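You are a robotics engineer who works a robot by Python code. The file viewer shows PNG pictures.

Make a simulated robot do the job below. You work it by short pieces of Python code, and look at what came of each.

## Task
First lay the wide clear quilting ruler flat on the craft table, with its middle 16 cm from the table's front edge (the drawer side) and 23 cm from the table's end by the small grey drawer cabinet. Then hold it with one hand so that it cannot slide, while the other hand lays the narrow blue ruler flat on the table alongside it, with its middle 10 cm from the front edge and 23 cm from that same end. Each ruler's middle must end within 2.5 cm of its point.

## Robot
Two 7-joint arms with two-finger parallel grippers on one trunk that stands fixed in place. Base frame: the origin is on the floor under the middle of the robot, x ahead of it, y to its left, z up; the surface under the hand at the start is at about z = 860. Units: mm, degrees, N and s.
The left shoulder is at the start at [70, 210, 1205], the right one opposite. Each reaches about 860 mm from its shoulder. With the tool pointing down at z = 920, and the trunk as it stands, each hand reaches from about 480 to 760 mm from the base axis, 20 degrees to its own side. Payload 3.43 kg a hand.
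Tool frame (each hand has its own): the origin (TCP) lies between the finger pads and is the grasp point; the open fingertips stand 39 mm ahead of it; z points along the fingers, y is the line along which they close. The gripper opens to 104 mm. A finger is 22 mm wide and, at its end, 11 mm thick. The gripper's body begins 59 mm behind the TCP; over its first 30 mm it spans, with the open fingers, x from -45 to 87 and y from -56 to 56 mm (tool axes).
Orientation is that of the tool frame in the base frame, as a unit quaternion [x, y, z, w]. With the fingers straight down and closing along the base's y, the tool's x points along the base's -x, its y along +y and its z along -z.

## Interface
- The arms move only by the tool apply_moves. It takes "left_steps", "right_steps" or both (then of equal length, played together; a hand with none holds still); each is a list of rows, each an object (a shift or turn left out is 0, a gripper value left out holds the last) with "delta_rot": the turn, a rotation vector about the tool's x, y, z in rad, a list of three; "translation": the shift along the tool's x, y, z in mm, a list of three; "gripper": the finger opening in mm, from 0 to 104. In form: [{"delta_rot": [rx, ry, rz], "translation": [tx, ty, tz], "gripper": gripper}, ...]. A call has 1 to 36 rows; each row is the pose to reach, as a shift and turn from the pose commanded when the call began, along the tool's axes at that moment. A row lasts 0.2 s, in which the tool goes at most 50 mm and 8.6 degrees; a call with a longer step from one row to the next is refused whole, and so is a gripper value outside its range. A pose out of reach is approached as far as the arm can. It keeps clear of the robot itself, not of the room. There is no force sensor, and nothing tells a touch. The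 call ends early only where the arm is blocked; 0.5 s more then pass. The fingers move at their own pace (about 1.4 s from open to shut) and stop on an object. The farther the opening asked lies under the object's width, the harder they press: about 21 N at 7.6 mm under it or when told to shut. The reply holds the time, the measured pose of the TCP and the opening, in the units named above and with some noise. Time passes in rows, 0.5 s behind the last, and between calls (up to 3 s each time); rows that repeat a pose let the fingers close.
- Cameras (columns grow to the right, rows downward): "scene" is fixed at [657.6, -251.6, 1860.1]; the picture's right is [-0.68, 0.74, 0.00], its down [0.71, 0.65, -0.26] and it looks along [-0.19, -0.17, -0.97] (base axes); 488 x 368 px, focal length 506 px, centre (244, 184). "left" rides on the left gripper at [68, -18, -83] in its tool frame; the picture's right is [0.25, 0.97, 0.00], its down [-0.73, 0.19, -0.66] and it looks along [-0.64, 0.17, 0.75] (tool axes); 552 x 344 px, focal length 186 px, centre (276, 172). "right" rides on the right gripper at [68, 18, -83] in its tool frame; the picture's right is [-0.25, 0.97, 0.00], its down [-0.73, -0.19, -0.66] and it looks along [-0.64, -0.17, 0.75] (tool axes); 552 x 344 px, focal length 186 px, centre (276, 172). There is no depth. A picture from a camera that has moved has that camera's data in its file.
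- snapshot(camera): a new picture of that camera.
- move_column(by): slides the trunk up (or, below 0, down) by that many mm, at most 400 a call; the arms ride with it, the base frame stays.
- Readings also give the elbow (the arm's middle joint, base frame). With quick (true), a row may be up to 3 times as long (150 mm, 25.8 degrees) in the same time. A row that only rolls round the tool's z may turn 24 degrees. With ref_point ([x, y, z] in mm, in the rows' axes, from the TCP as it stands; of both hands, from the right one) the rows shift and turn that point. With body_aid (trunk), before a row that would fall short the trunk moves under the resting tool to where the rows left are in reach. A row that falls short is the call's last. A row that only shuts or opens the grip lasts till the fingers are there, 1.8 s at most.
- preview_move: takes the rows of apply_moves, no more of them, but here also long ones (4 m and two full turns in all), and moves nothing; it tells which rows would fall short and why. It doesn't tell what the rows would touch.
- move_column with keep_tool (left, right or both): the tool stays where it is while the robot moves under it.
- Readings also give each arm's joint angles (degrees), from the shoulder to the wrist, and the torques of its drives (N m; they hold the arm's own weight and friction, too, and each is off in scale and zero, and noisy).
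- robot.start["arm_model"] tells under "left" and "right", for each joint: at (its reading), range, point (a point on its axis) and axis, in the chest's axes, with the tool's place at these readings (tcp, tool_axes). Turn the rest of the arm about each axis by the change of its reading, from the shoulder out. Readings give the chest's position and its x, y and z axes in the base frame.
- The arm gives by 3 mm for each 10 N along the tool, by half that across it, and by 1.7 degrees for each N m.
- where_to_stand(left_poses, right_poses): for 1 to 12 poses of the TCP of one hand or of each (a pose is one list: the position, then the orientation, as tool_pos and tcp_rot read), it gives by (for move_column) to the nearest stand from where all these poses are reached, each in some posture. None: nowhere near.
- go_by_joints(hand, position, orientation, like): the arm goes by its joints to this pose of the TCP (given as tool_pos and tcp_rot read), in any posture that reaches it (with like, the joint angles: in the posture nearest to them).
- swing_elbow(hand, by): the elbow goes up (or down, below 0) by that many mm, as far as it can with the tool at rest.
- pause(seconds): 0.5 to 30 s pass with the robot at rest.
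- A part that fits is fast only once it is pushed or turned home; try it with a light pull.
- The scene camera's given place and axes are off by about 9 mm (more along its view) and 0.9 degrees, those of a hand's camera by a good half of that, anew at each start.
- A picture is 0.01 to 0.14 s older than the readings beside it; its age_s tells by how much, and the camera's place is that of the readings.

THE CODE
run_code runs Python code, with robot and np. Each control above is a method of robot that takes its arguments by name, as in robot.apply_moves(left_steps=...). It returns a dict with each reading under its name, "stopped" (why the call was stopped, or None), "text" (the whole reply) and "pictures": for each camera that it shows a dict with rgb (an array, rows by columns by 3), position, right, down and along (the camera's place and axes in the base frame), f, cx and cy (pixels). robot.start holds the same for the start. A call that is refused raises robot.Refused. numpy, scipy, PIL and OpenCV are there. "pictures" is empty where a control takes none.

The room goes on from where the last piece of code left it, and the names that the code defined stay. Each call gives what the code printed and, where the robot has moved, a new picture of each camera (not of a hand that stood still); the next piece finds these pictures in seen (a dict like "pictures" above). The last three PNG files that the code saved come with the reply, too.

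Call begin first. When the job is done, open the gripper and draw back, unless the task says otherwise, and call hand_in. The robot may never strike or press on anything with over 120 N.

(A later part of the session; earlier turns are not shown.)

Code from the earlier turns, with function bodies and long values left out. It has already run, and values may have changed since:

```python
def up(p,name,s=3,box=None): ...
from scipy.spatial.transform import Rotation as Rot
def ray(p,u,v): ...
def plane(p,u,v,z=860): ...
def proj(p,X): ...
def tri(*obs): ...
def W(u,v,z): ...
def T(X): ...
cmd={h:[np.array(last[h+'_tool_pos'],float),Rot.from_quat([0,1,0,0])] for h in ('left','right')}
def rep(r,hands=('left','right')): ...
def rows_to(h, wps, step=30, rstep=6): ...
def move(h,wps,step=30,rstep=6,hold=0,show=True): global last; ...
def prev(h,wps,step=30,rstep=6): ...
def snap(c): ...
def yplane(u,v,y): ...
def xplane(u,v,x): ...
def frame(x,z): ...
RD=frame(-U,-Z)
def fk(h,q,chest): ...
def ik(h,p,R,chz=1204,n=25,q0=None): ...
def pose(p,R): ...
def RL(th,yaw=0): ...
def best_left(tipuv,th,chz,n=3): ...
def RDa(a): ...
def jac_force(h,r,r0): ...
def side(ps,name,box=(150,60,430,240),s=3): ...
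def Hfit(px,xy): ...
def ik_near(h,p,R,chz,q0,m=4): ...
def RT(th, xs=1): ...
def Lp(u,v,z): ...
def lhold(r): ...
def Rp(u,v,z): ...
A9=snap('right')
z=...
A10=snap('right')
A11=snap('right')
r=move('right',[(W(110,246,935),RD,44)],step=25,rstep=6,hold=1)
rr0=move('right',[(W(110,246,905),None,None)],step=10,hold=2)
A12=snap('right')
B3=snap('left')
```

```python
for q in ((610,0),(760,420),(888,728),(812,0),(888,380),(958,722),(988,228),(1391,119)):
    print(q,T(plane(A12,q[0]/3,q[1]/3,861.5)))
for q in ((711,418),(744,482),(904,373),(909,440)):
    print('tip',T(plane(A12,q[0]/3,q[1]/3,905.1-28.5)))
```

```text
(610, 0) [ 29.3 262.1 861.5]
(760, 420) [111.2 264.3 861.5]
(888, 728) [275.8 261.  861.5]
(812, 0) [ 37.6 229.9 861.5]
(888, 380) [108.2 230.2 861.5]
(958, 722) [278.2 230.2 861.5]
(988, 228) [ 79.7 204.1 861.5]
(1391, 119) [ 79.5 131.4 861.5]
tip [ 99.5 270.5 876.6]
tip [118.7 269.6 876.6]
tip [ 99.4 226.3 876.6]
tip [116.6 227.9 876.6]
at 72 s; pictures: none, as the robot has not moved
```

```python
rr0=move('right',[(W(110,244.7,896),None,None)],step=5,hold=1)
for z in (892,890,888.5,887,886,885,884):
    r=move('right',[(W(110,244.7,z),None,None)],hold=1,show=False)
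    e=T(r['right_tool_pos'])-T(cmd['right'][0]); F=jac_force('right',r,rr0)
    print(z,e,F,np.degrees((RD.inv()*Rot.from_quat(r['right_tcp_rot'])).as_rotvec()),r['right_joint torques'])
    if e[2]>2.8 and F[2]>3: break
zg=z; lhold(r)
A13=snap('right'); up(A13,'r.png',s=7,box=(190,70,370,200))
```

```text
right T [110.3 245.2 895.1] err [ 0.3  0.5 -0.9] rot err [ 0.  -0.1 -0.2] open 44.0 
   q [105.5, 50.3, -128.2, 44.3, -78.1, 25.4, 38.2] tau [17.27, -4.42, 4.36, -2.37, 0.13, 0.05, 0.09]
stopped None chest [2.4, -3.5, 1145.4] t 72.5
892 [-0.6 -1.3 -0.4] [-0.5  0.6  0.2] [ 0.  -0.1 -0.2] [17.25, -4.91, 4.12, -2.04, 0.1, 0.17, 0.06]
890 [-0.6  0.8  0.6] [-0.1  0.3 -0.8] [ 0.  -0.1 -0.2] [17.67, -4.38, 4.73, -2.07, 0.1, 0.0, 0.1]
888.5 [0.5 0.6 0.6] [ 0.   0.4 -0.2] [ 0.  -0.1 -0.2] [17.29, -4.58, 4.17, -2.43, 0.04, 0.13, 0.05]
887 [0.5 0.1 2. ] [-0.6  3.   1.7] [ 0.1 -0.1 -0.3] [16.29, -4.5, 4.04, -0.86, -0.33, 0.44, 0.13]
886 [0.5 0.2 2.9] [-1.   1.1  6.4] [ 0.1  0.  -0.3] [14.49, -4.33, 3.55, -1.2, 0.12, 0.43, 0.12]
  left hold: err [-0.6  0.9  5.2] F [ 1.  -0.7 10.7]
at 75 s; pictures: scene, right, r.png
```

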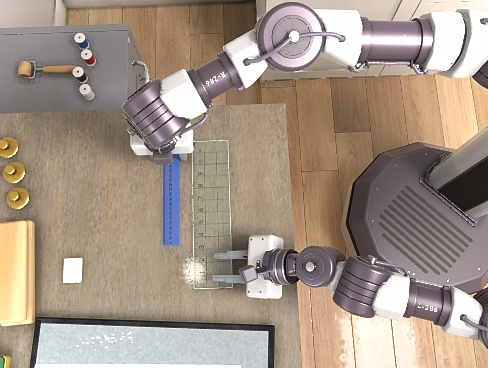

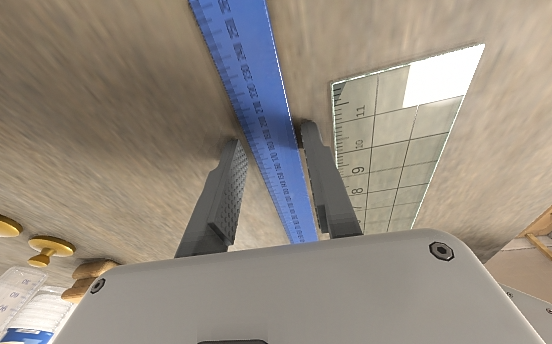

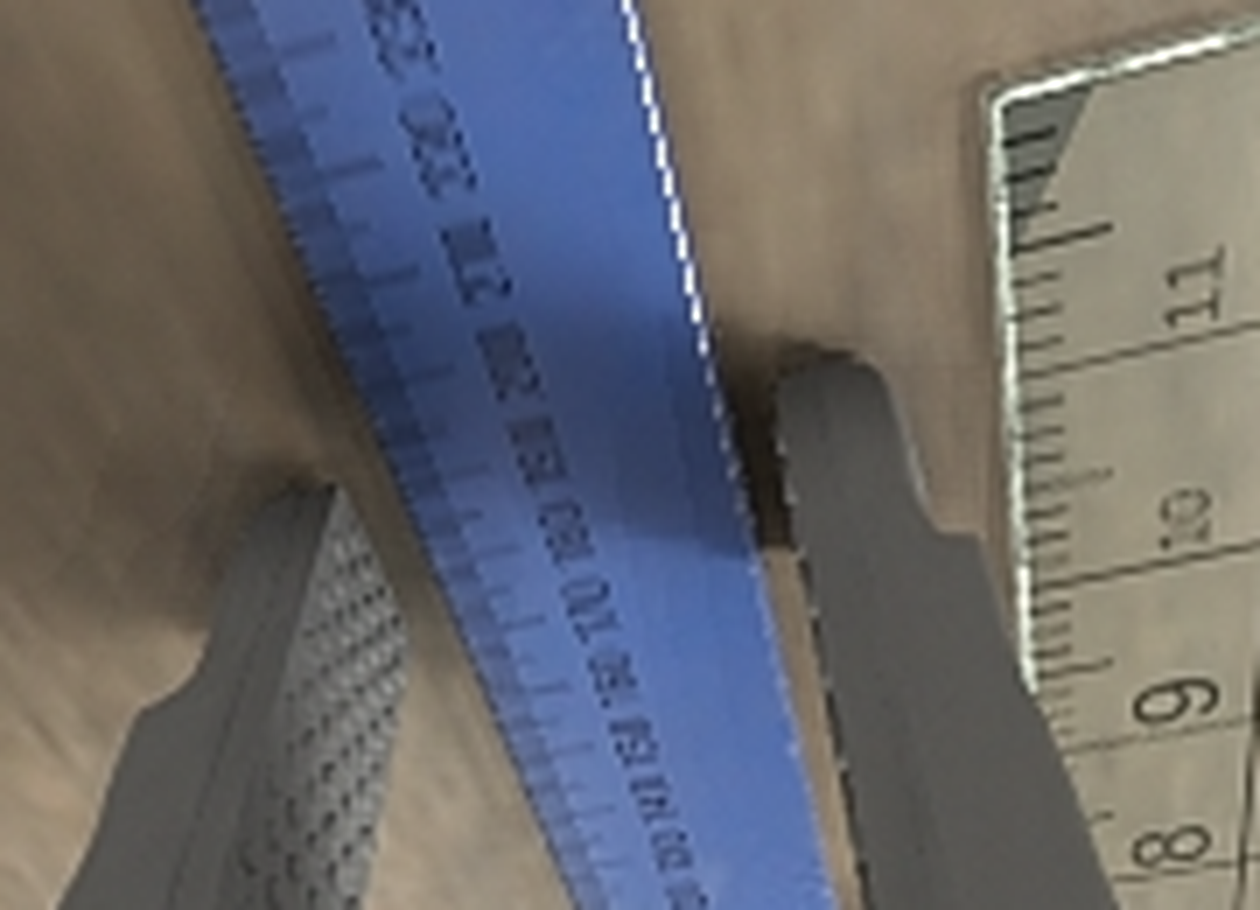

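```python
r=move('right',[(W(110,244.7,885),None,38)],hold=1)
r=move('right',[(None,None,24)],hold=2); print(jac_force('right',r,rr0))
A14=snap('right')
r=move('right',[(W(110,244.7,893),None,None)],step=2.5,hold=2); lhold(r)
A15=snap('right'); side([A14,A15],'r.png',box=(170,0,380,250),s=4); B4=snap('left'); up(B4,'l.png',s=6,box=(300,10,552,150))
```

```text
right T [109.8 244.8 888. ] err [-0.2  0.1  3. ] rot err [-0.1 -0.  -0. ] open 37.2 
   q [104.2, 50.3, -127.7, 44.1, -77.3, 25.2, 38.6] tau [14.12, -4.24, 3.97, -1.03, 0.03, 0.35, -0.06]
stopped None chest [1.9, -3.1, 1145.4] t 75.8
right T [110.3 243.9 886.7] err [ 0.3 -0.8  1.7] rot err [-0.1 -0.  -0. ] open 34.1 
   q [104.2, 50.4, -127.7, 44.2, -77.3, 25.1, 38.7] tau [15.94, -4.06, 4.17, -1.43, 0.07, 0.31, 0.05]
stopped None chest [2.0, -3.1, 1145.4] t 76.7
[-0.5  1.1  3. ]
right T [110.2 244.3 893.3] err [ 0.2 -0.4  0.3] rot err [-0.1 -0.  -0. ] open 34.1 
   q [105.0, 50.2, -127.9, 43.9, -78.1, 25.3, 38.3] tau [18.2, -4.76, 4.44, -2.26, 0.0, 0.08, 0.03]
stopped None chest [2.5, -3.4, 1145.4] t 78.0
  left hold: err [-0.6  0.9  5.2] F [ 0.6 -0.7 11. ]
at 78 s; pictures: scene, right, r.png, l.png
```

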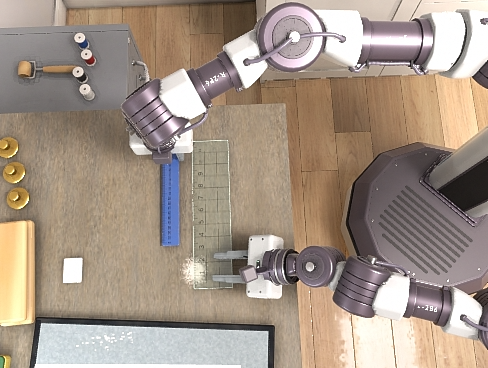

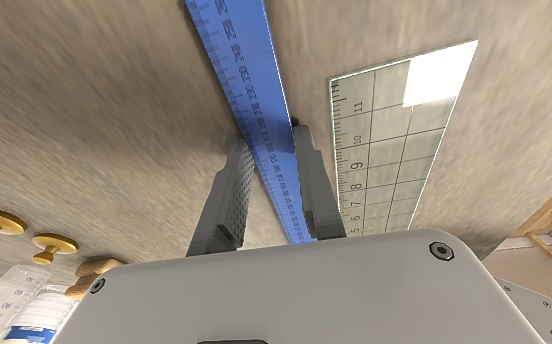

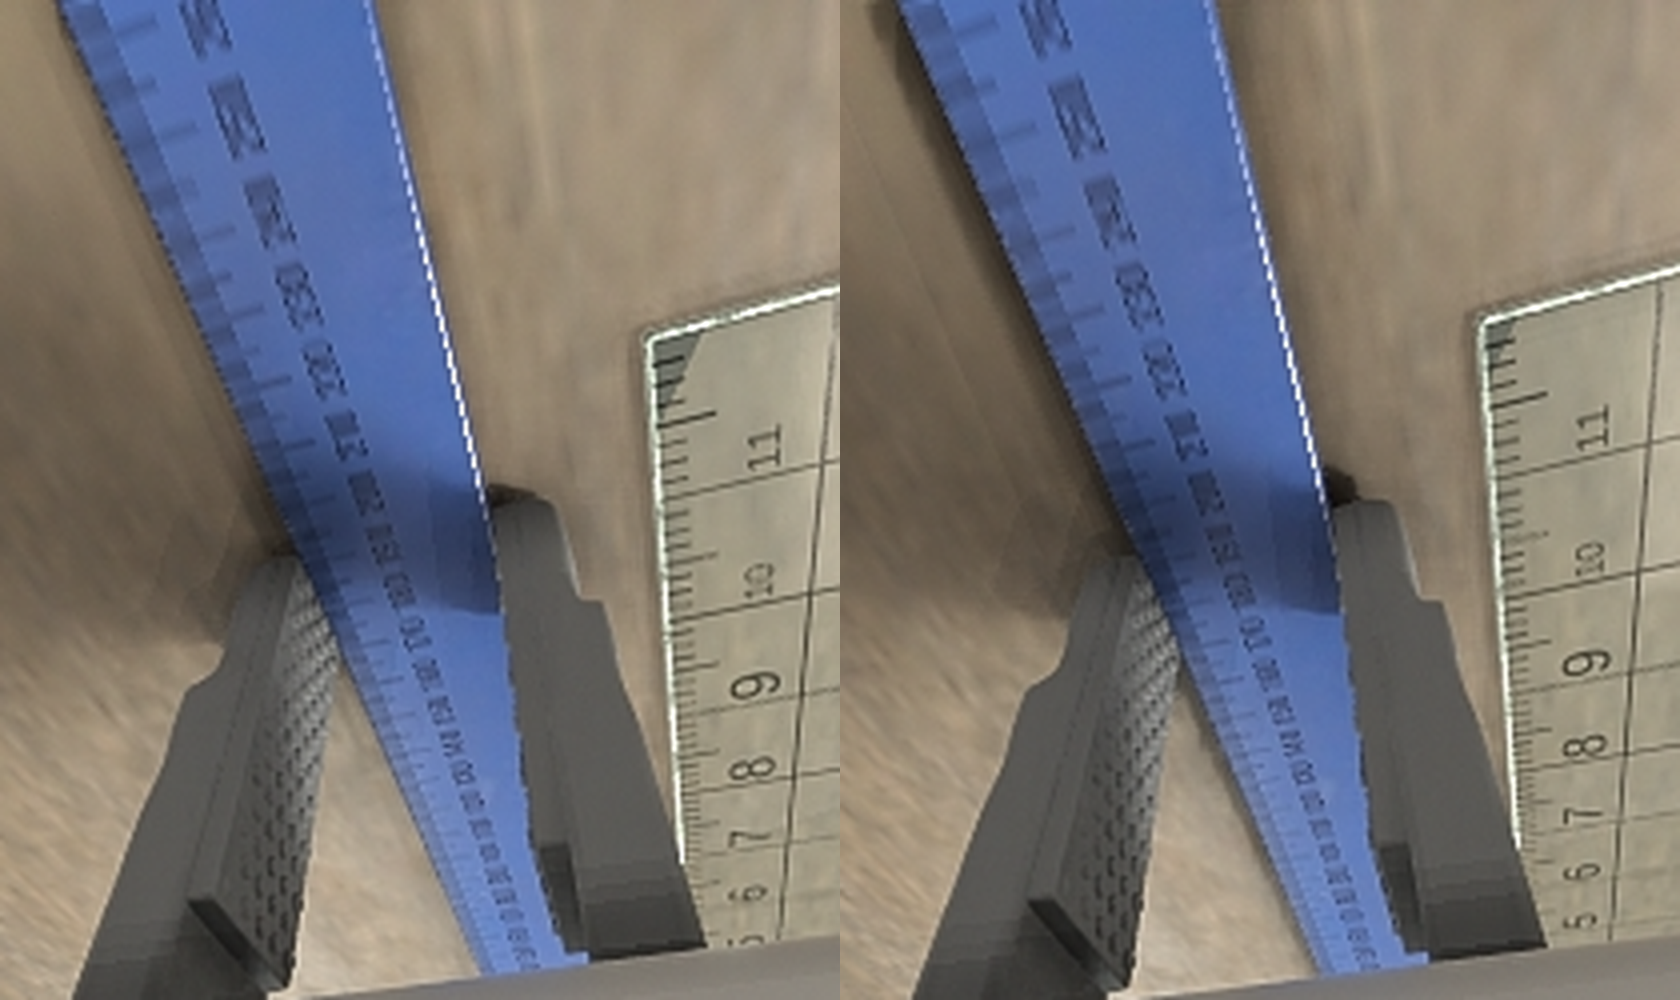

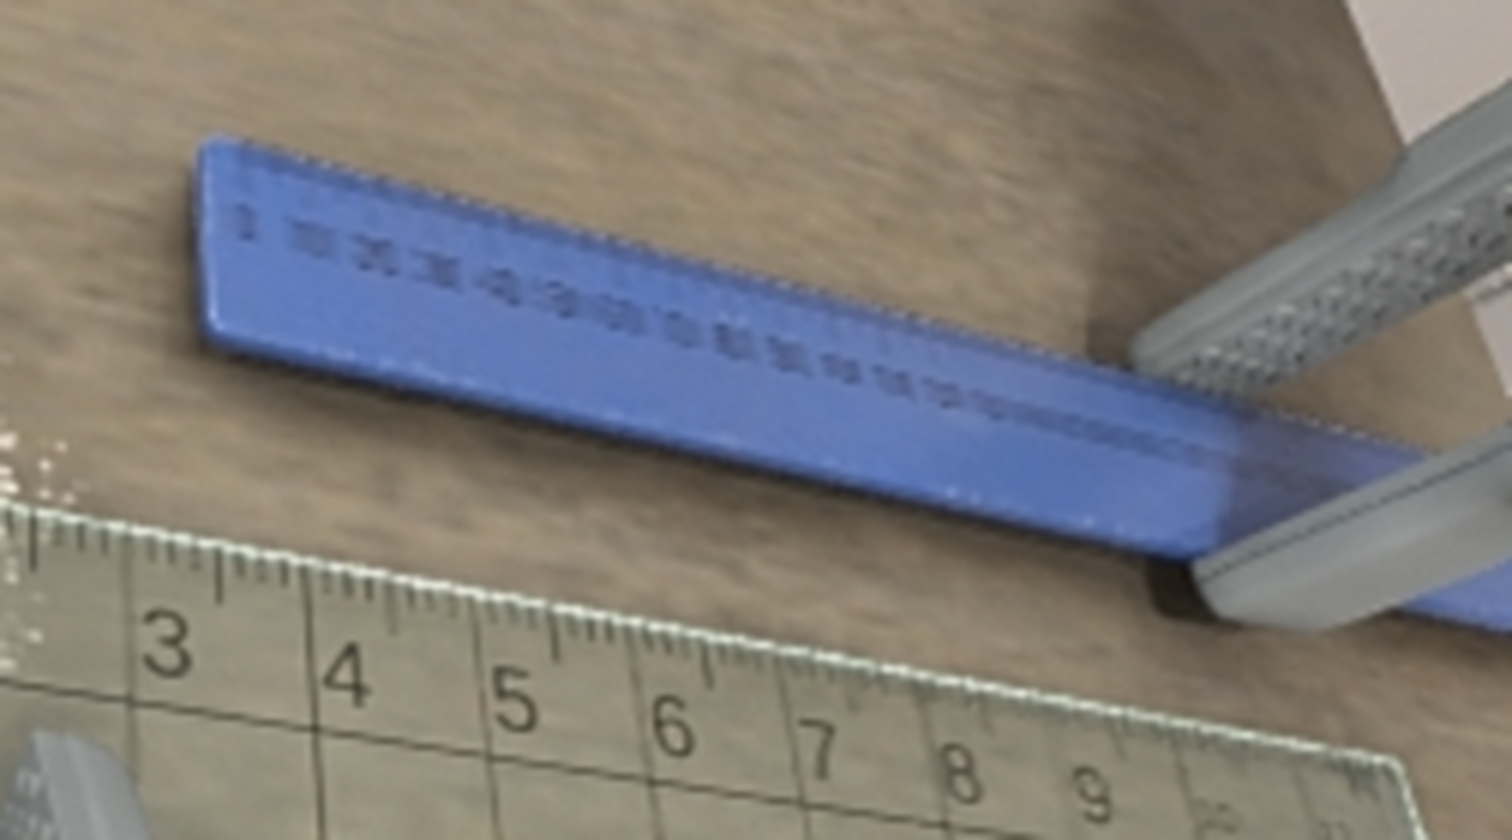

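```python
RB=RDa(-0.3)
path=[(W(105,240,903),None,None),(W(92,94,903),RB,None),(W(100,94,893),None,None),(W(200,94,893),None,None),(W(200,94,886),None,None)]
t=prev('right',path)['text']; print(t)
if 'every row' in t:
    r=move('right',path[:3],step=10,hold=2); lhold(r)
    A16=snap('right'); B5=snap('left'); up(A16,'r.png',s=2); up(B5,'l.png',s=2); up(snap('scene'),'s.png',s=4,box=(120,80,380,330))
```

```text
every row is in reach
right T [ 99.7  95.2 891.5] err [-0.3  1.2 -1.5] rot err [-0.1 -0.  -0.2] open 23.5 
   q [121.2, 72.1, -126.1, 103.1, -81.9, 7.4, 73.1] tau [11.44, -8.38, 7.65, -0.5, -0.06, 0.18, 0.05]
stopped None chest [3.8, -2.2, 1143.7] t 83.3
  left hold: err [-0.7  1.   5.2] F [0.3 2.5 9.8]
at 83 s; pictures: scene, right, r.png, l.png, s.png
```

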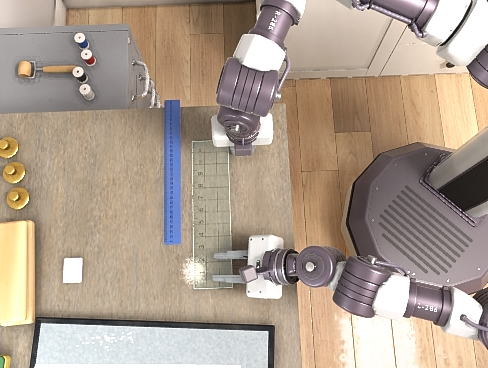

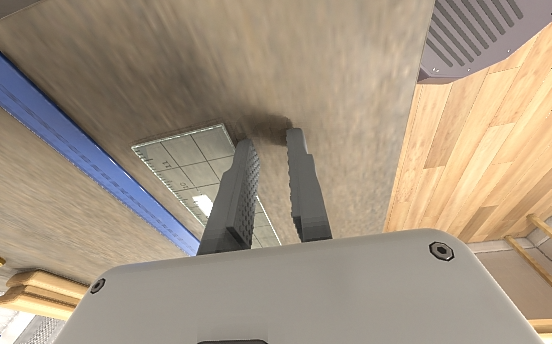

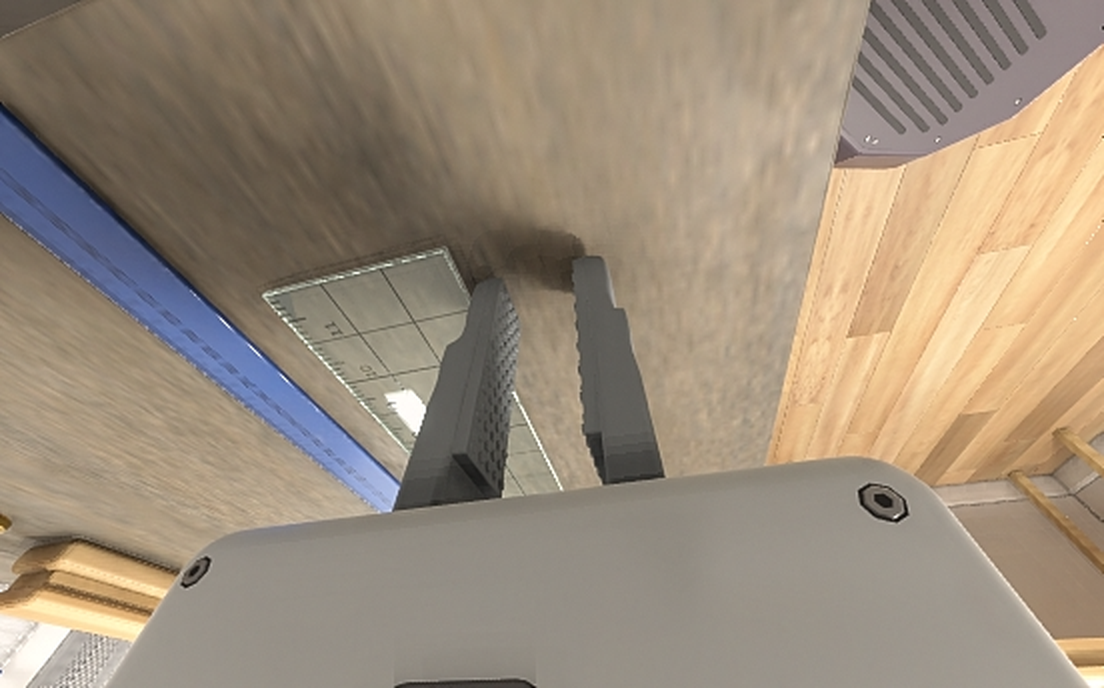

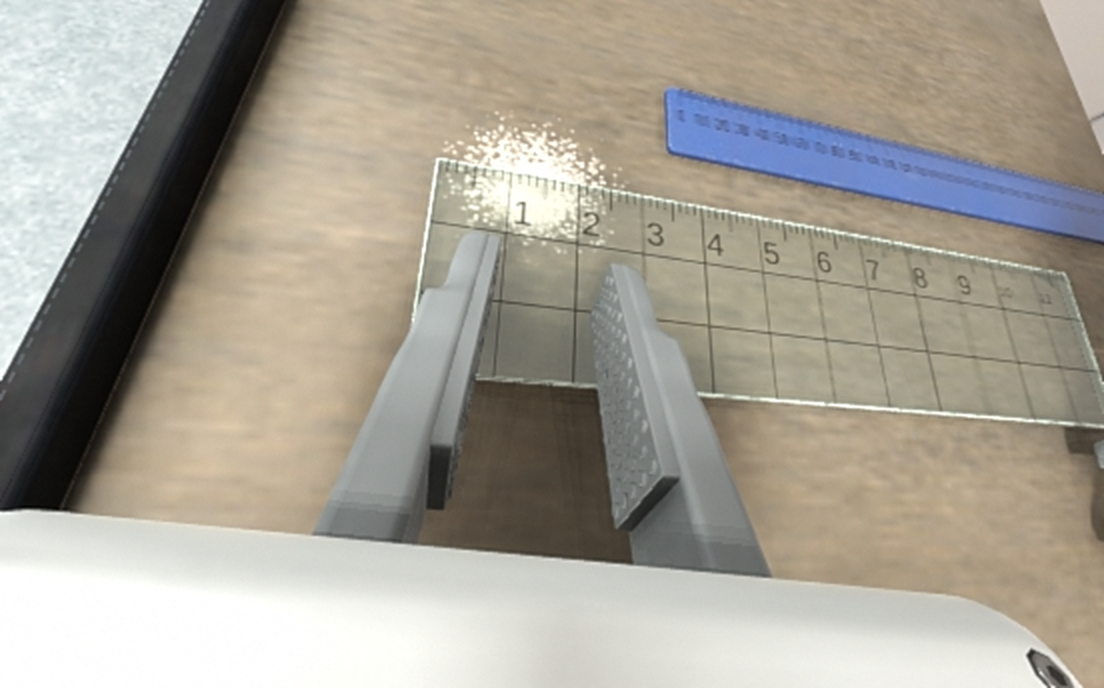

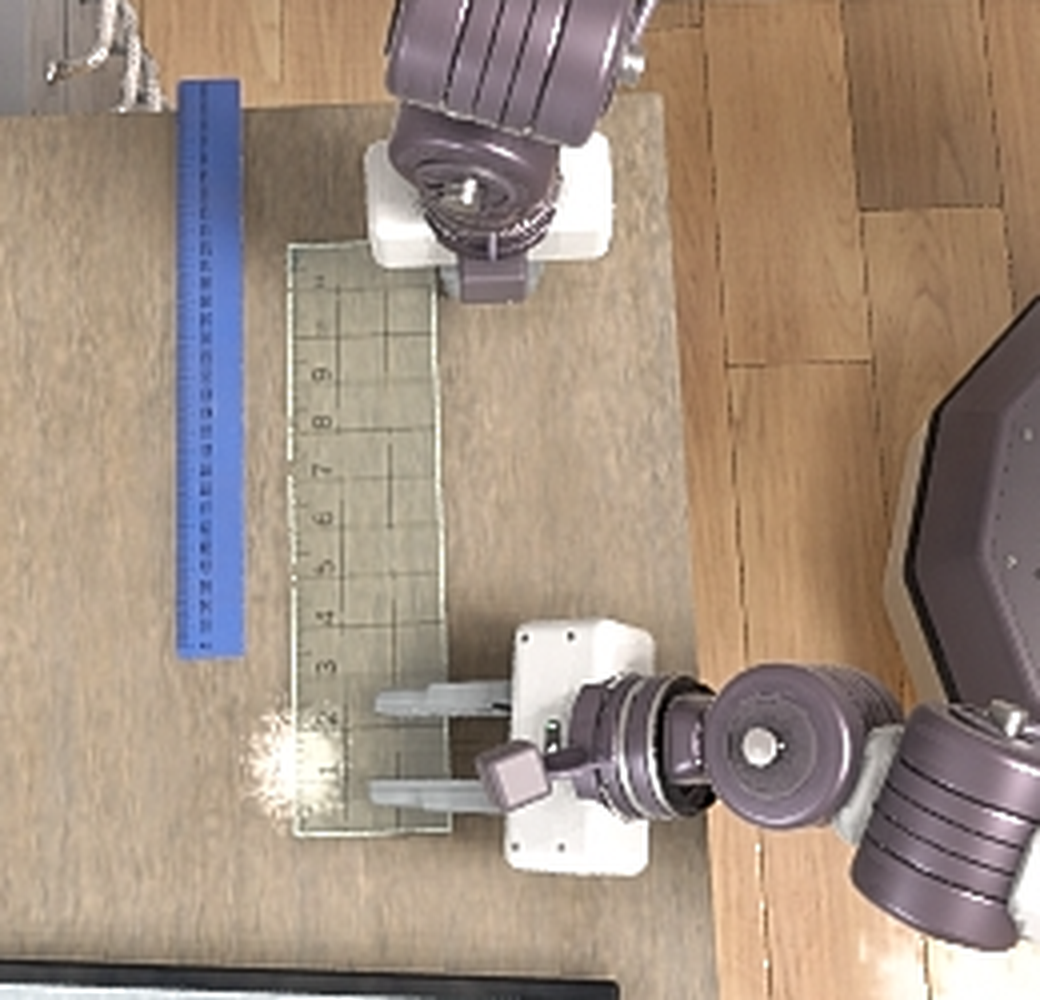

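```python
r=move('right',[(W(100,94,915),None,None),(W(78,200,915),RD,44),(W(78,241,905),None,44)],step=15,hold=2); lhold(r)
print(prev('right',[(W(78,241,886),None,None),(W(-16,241,886),None,None),(W(-16,241,882),None,None),(W(-16,241,900),None,None),(W(60,241,900),None,None),(W(60,94,900),None,None),(W(170,94,892),None,None),(W(170,94,885),None,None)],step=30)['text'])
A17=snap('right'); up(A17,'r.png')
```

```text
right T [ 78.8 240.7 907.2] err [ 0.8 -0.3  2.2] rot err [ 0.1  0.1 -0. ] open 43.6 
   q [111.6, 54.2, -134.5, 49.7, -77.1, 26.4, 38.8] tau [15.9, -6.31, 5.19, -1.71, 0.1, 0.05, 0.13]
stopped None chest [3.3, -3.1, 1142.8] t 87.0
  left hold: err [-0.7  0.9  5.2] F [ 0.7  0.5 10.5]
every row is in reach
at 87 s; pictures: scene, right, r.png
```

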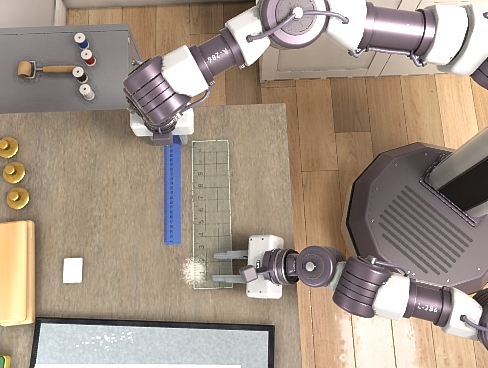

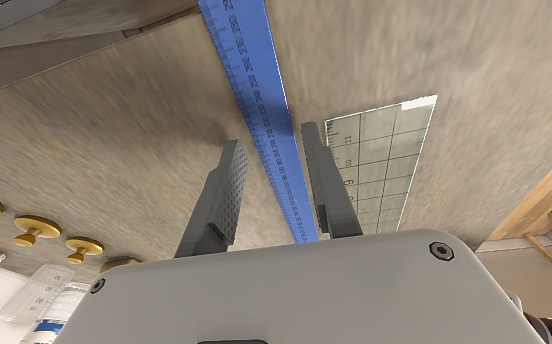

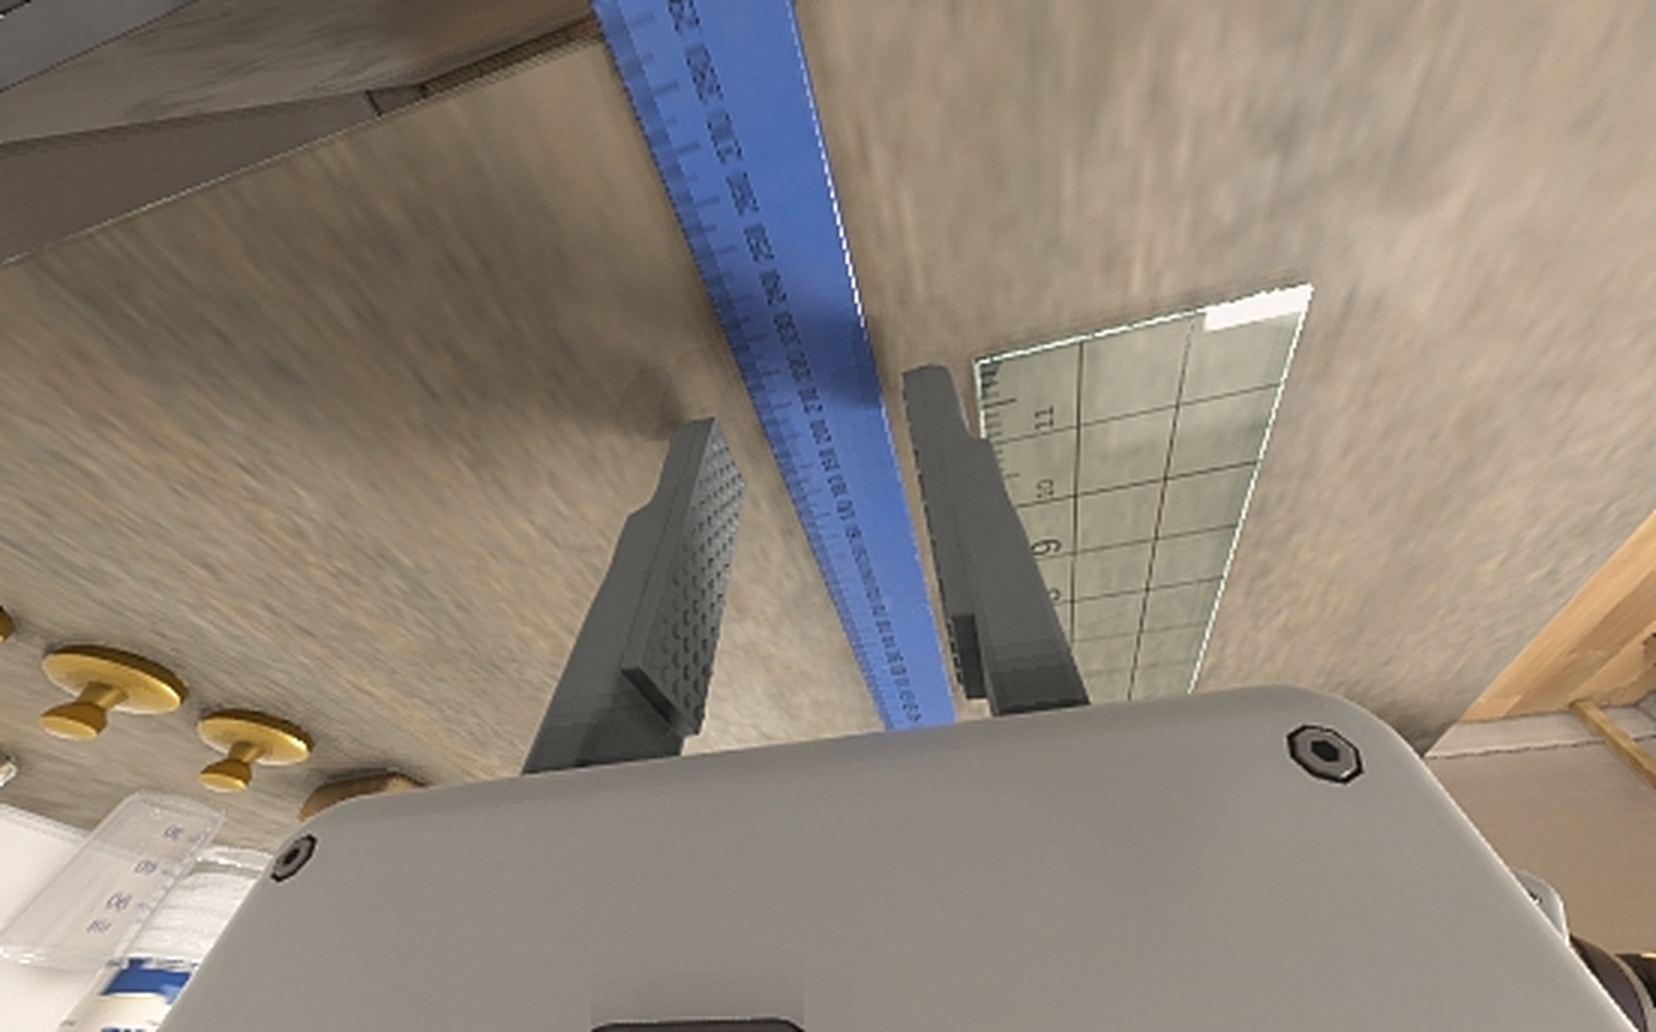

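```python
for q in ((591,0),(752,400),(884,728),(793,0),(880,380),(955,722),(600,38),(0,264)):
    print(q,T(plane(A17,q[0]/3,q[1]/3,861.5)))
rr0=move('right',[(W(78,240.8,896),None,None)],step=5,hold=1)
for z in (891,889,887.5,886.5):
    r=move('right',[(W(78,240.8,z),None,None)],hold=1,show=False)
    e=T(r['right_tool_pos'])-T(cmd['right'][0]); F=jac_force('right',r,rr0)
    print(z,e,F)
A18=snap('right'); up(A18,'r.png',s=7,box=(190,70,370,200))
```

```text
(591, 0) [ -3.5 261.7 861.5]
(752, 400) [ 74.8 261.2 861.5]
(884, 728) [247.7 260.2 861.5]
(793, 0) [  5.2 228.8 861.5]
(880, 380) [ 77.6 228.3 861.5]
(955, 722) [250.4 228.5 861.5]
(600, 38) [  1.3 262.7 861.5]
(0, 264) [  1.6 409.2 861.5]
right T [ 77.3 240.5 895.2] err [-0.7 -0.3 -0.8] rot err [0.2 0.2 0.1] open 43.6 
   q [110.4, 54.7, -133.8, 50.3, -76.1, 25.8, 39.5] tau [16.45, -5.81, 4.78, -1.99, 0.07, 0.02, 0.09]
stopped None chest [3.4, -3.1, 1142.8] t 87.8
891 [-0.9  0.3 -0.3] [ 0.4  0.5 -1. ]
889 [-1.5 -0.4  0.3] [ 0.3 -0.3 -0.6]
887.5 [-1.3 -0.9  1.3] [-0.5  0.1  4.1]
886.5 [-1.4 -0.9  2.3] [-0.4  0.5  3.9]
at 90 s; pictures: scene, right, r.png
```

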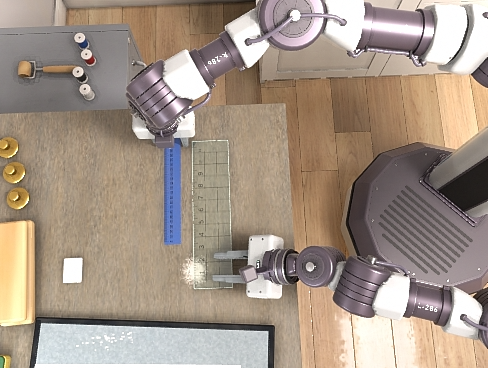

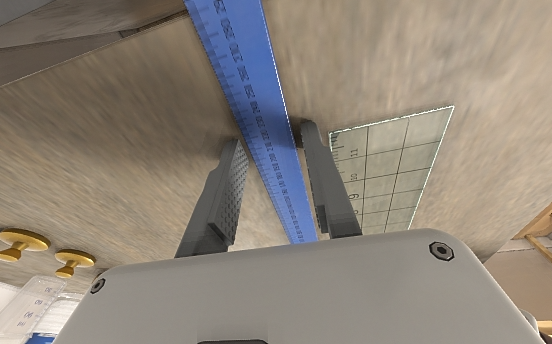

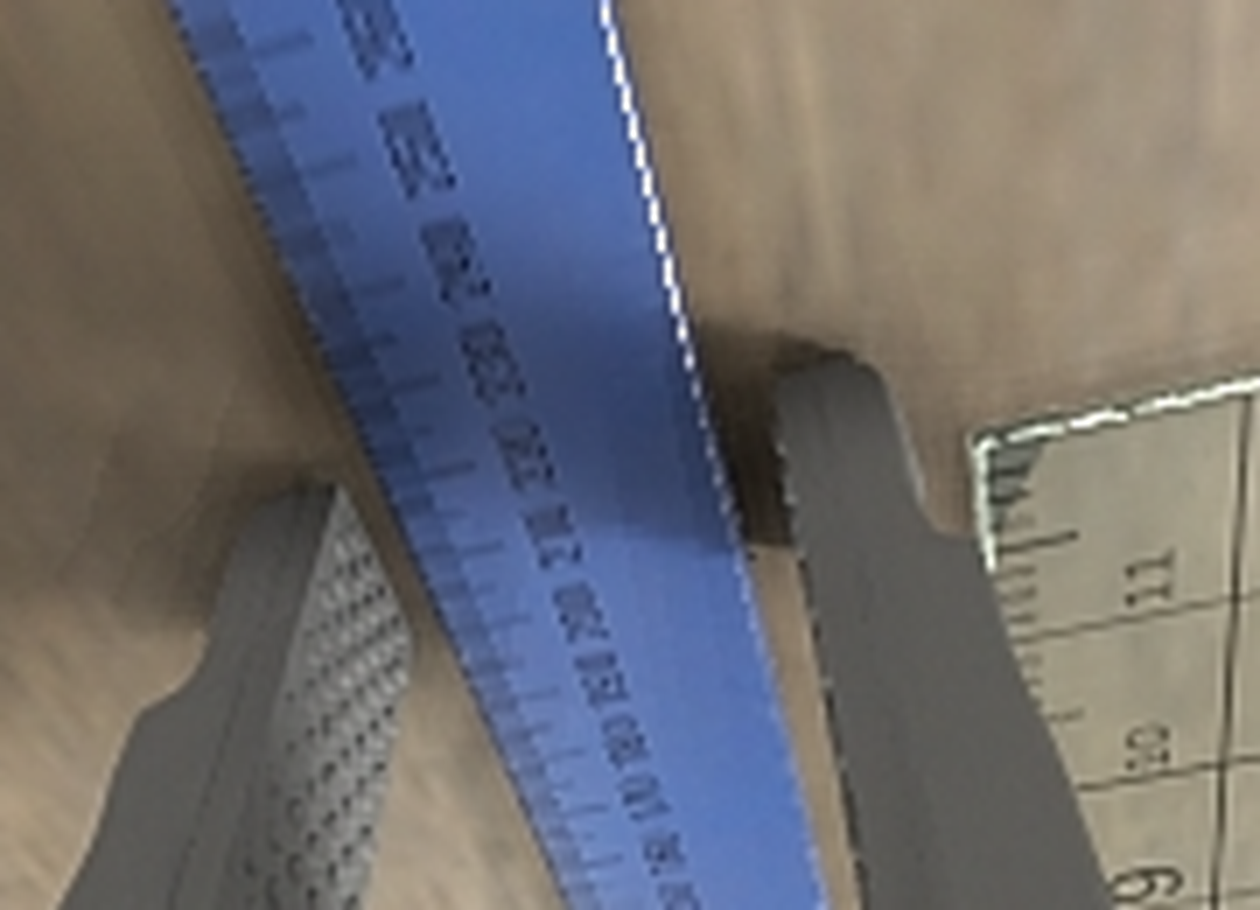

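```python
r=move('right',[(W(77.5,241.3,885.3),None,30)],hold=2)
r=move('right',[(W(77.5,241.3,886.6),None,None),(W(25,241.3,886.6),None,None)],step=7,hold=1); print(jac_force('right',r,rr0)); lhold(r)
A19=snap('right'); up(A19,'r.png',s=2)
```

```text
right T [ 76.1 242.2 886.8] err [-1.4  0.9  1.5] rot err [0.  0.  0.1] open 33.9 
   q [108.7, 54.5, -134.7, 50.0, -73.6, 26.8, 40.3] tau [14.89, -5.56, 3.92, -2.38, 0.48, 0.03, 0.08]
stopped None chest [3.4, -2.9, 1146.8] t 91.3
right T [ 24.6 243.1 886.5] err [-0.4  1.8 -0.1] rot err [0.  0.  0.1] open 33.9 
   q [110.9, 59.6, -136.5, 49.6, -74.5, 26.0, 34.4] tau [14.09, -5.71, 4.5, -1.95, -0.02, -0.18, 0.1]
stopped None chest [3.5, -3.4, 1146.8] t 93.4
[-0.1 -0.4  5.1]
  left hold: err [-0.8  0.9  5.2] F [ 1.1 -3.7 11.9]
at 93 s; pictures: scene, right, r.png
```

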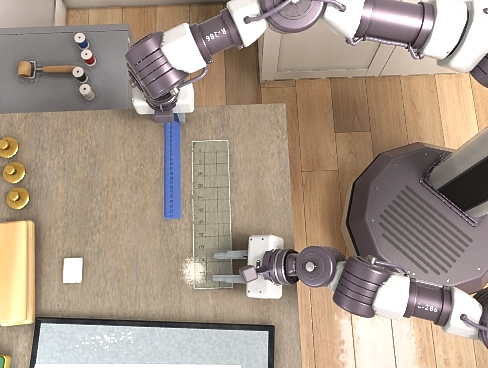

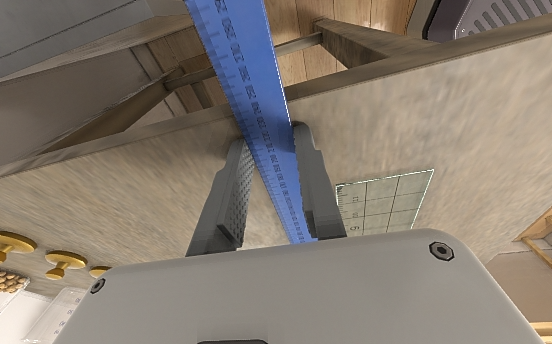

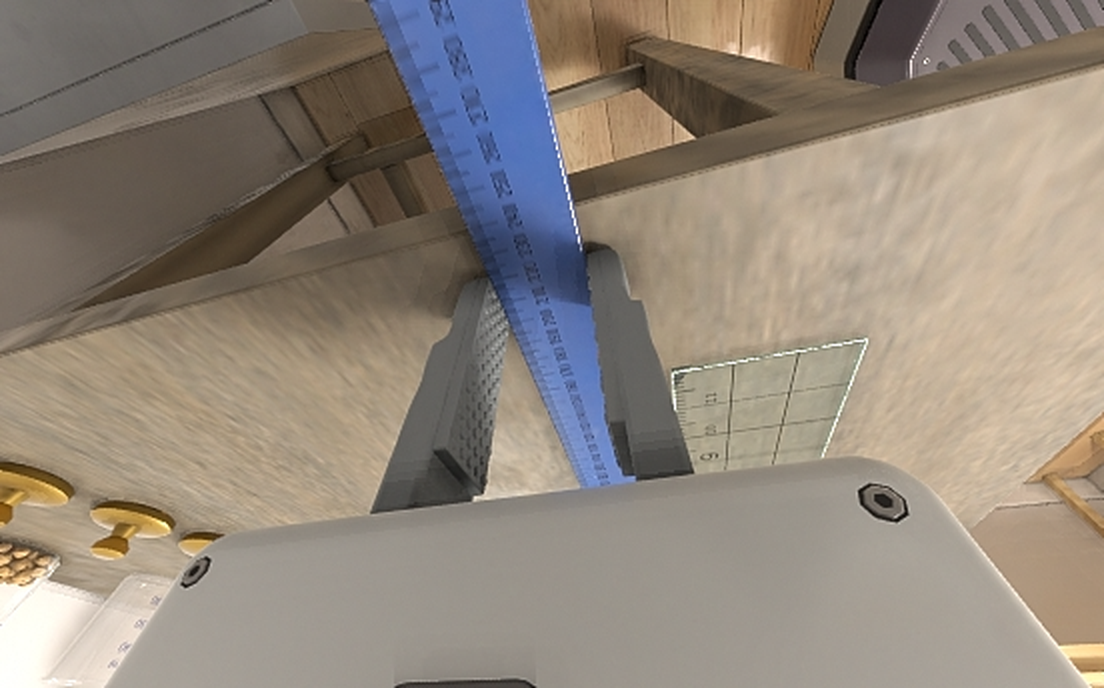

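```python
r=move('right',[(W(20,241.3,887),None,None),(W(-16,241.3,887),None,None)],step=5,hold=2); lhold(r)
A20=snap('right'); up(A20,'r.png',s=7,box=(190,70,370,200))
for q in ((0,0),): pass
S20=snap('scene'); up(S20,'s.png',s=5,box=(120,60,300,240))
```

```text
right T [-15.4 240.5 886.7] err [ 0.6 -0.8 -0.3] rot err [-0.1  0.1  0.1] open 33.9 
   q [112.6, 63.0, -138.3, 47.9, -75.3, 26.0, 29.2] tau [13.3, -7.79, 4.9, -2.6, -0.01, 0.14, 0.08]
stopped None chest [3.5, -3.7, 1146.8] t 96.0
  left hold: err [-0.7  1.   5.2] F [ 0.8 -2.  11.6]
at 96 s; pictures: scene, right, r.png, s.png
```

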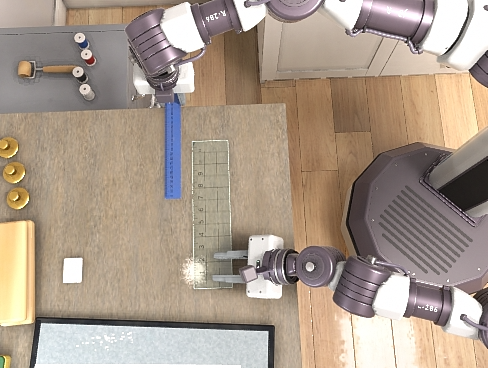

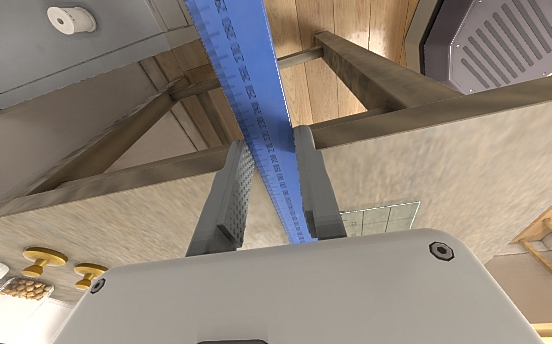

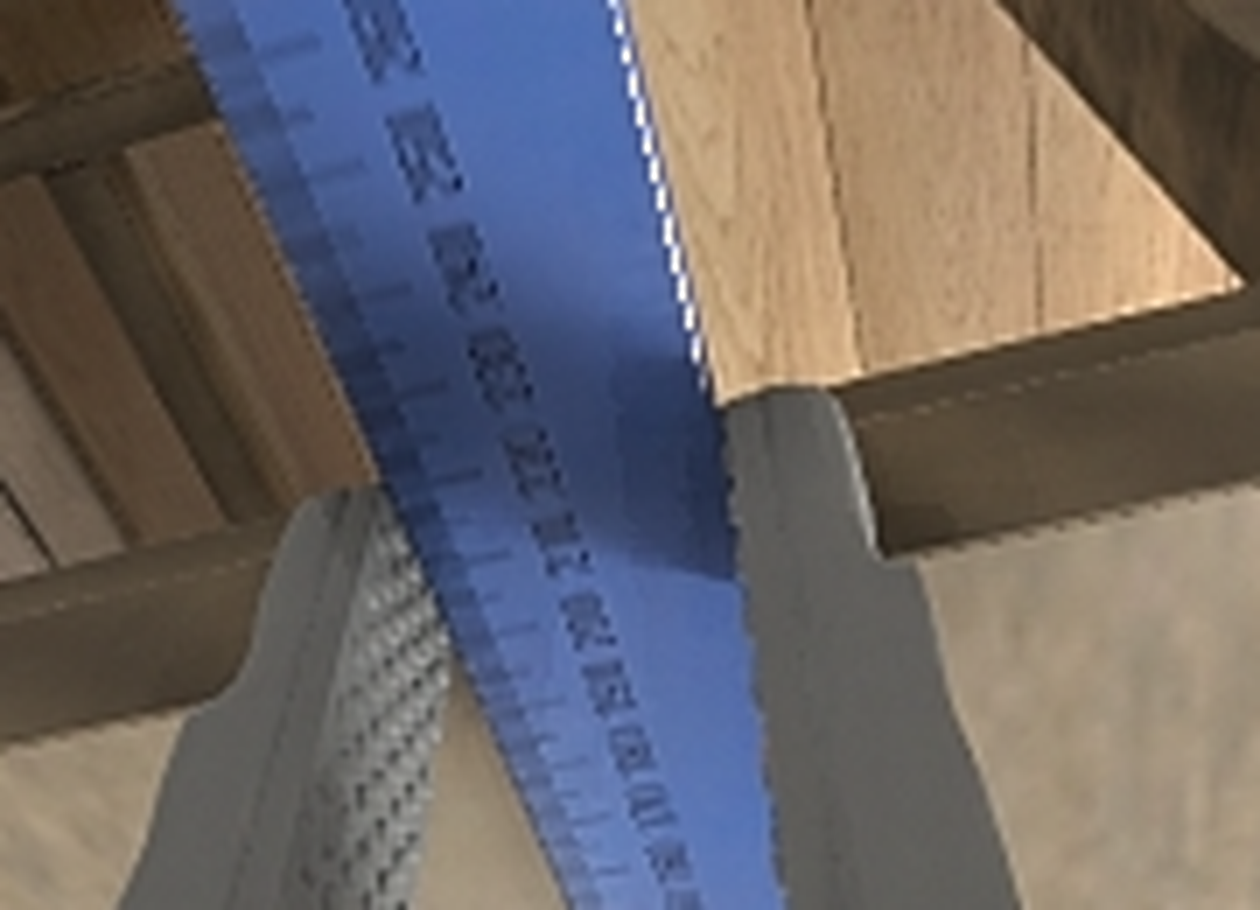

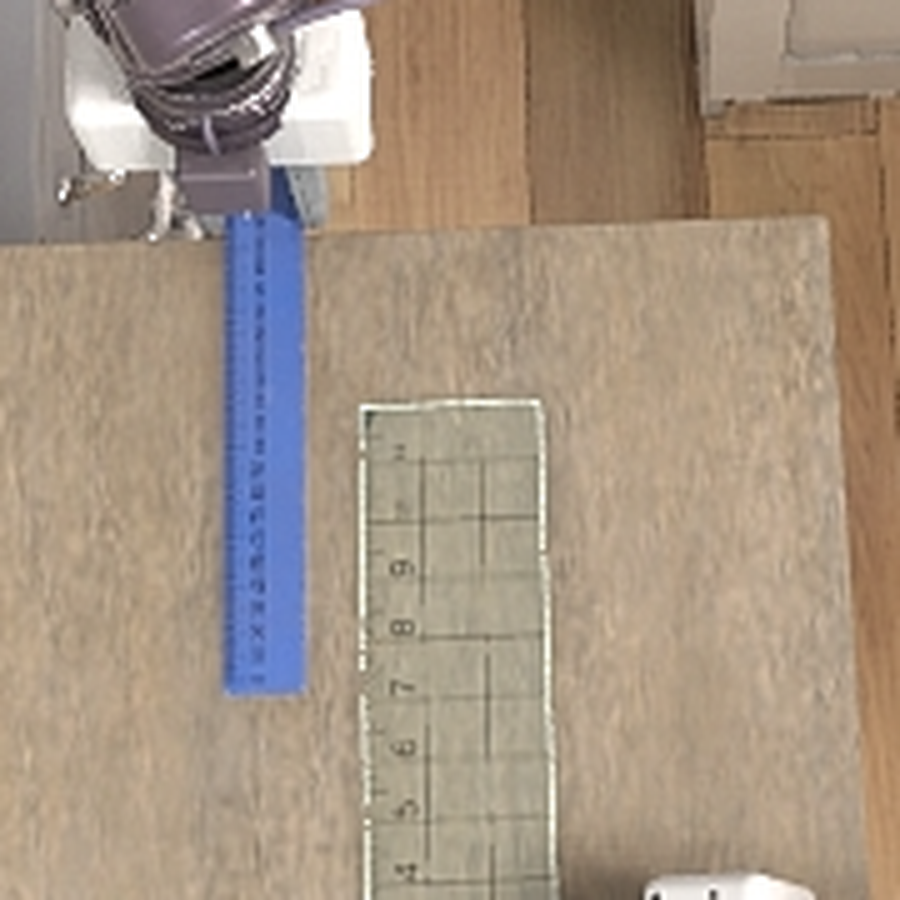

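```python
r=move('right',[(None,None,41)],hold=1)
r=move('right',[(W(-16,241.3,883.6),None,None)],step=2,hold=2)
A21=snap('right')
r=move('right',[(None,None,28)],hold=2)
A22=snap('right'); side([A21,A22],'r.png',box=(190,70,370,200),s=5); lhold(r)
```

```text
right T [-15.5 240.4 886.9] err [ 0.5 -0.9 -0.1] rot err [-0.1  0.1  0.1] open 41.2 
   q [112.6, 62.9, -138.4, 47.9, -75.3, 26.1, 29.1] tau [14.11, -7.8, 4.49, -2.12, 0.07, 0.09, 0.09]
stopped None chest [3.5, -3.7, 1146.8] t 96.7
right T [-16.3 240.7 883.9] err [-0.3 -0.6  0.3] rot err [-0.1  0.1 -0. ] open 41.2 
   q [112.0, 62.9, -138.2, 47.8, -74.9, 26.1, 29.3] tau [13.71, -7.22, 4.44, -2.32, -0.04, 0.13, 0.06]
stopped None chest [3.5, -3.7, 1146.8] t 97.6
right T [-16.6 241.1 882.9] err [-0.6 -0.2 -0.7] rot err [-0.3  0.  -0. ] open 34.0 
   q [111.9, 62.9, -138.2, 47.7, -74.8, 26.2, 29.2] tau [14.04, -7.85, 4.69, -2.34, 0.07, 0.1, 0.13]
stopped None chest [3.5, -3.7, 1146.8] t 98.8
  left hold: err [-0.8  1.1  5.2] F [ 0.3 -0.1 10.4]
at 99 s; pictures: scene, right, r.png
```

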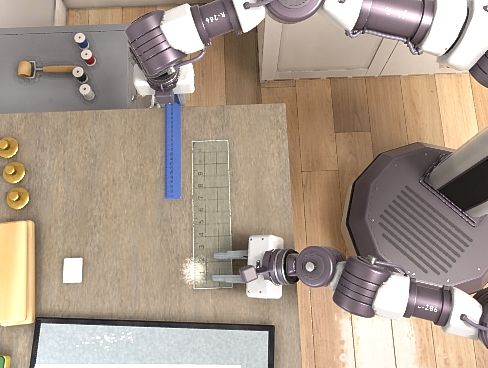

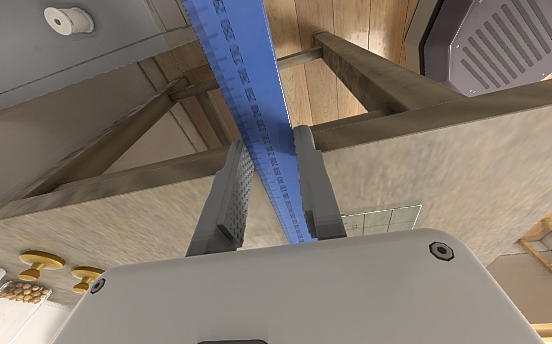

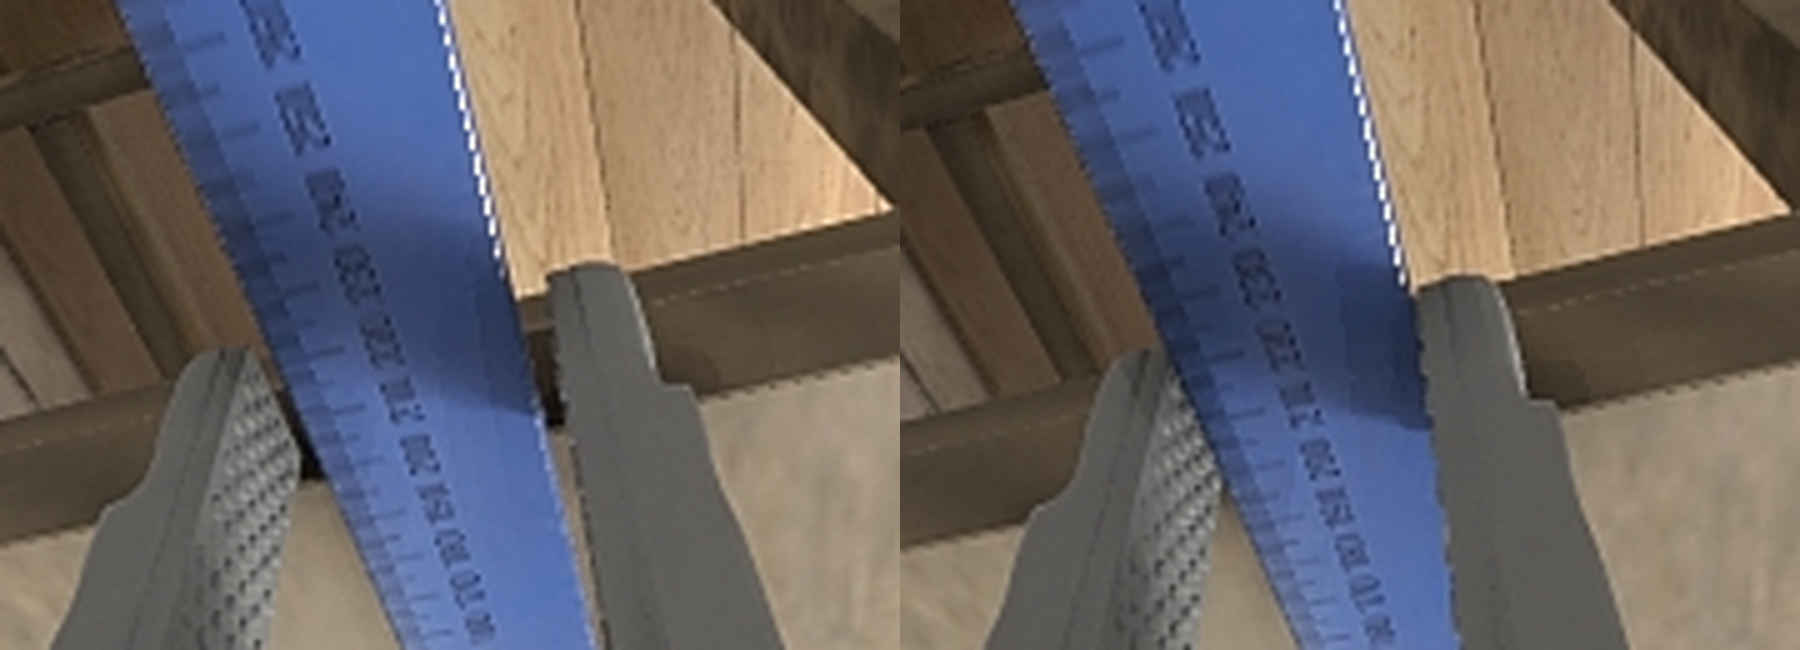

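```python
r=move('right',[(W(-16,241.3,892),None,None),(W(55,241.3,892),None,None)],step=7,hold=1)
A23=snap('right')
r=robot.pause(seconds=3); rep(r,('right',)); lhold(r)
A24=snap('right'); side([A22,A23,A24],'r.png',box=(170,0,350,250),s=3); B6=snap('left'); up(B6,'l.png',s=6,box=(300,10,552,150))
```

```text
right T [ 54.6 242.1 893.4] err [-0.4  0.8  1.4] rot err [-0.2  0.2 -0. ] open 34.0 
   q [109.6, 56.7, -133.5, 49.1, -76.1, 25.5, 36.5] tau [15.51, -5.75, 4.89, -2.67, 0.03, 0.2, 0.0]
stopped None chest [3.9, -3.4, 1146.8] t 101.8
right T [ 54.  242.1 893.3] err [-1.   0.8  1.3] rot err [-0.3  0.  -0. ] open 34.0 
   q [109.6, 56.8, -133.5, 49.1, -76.1, 25.5, 36.4] tau [15.9, -6.05, 4.94, -2.52, 0.04, 0.08, 0.04]
stopped None chest [3.8, -3.5, 1146.8] t 104.8
  left hold: err [-0.8  1.1  5.2] F [ 0.3  0.1 10.5]
at 105 s; pictures: scene, right, r.png, l.png
```

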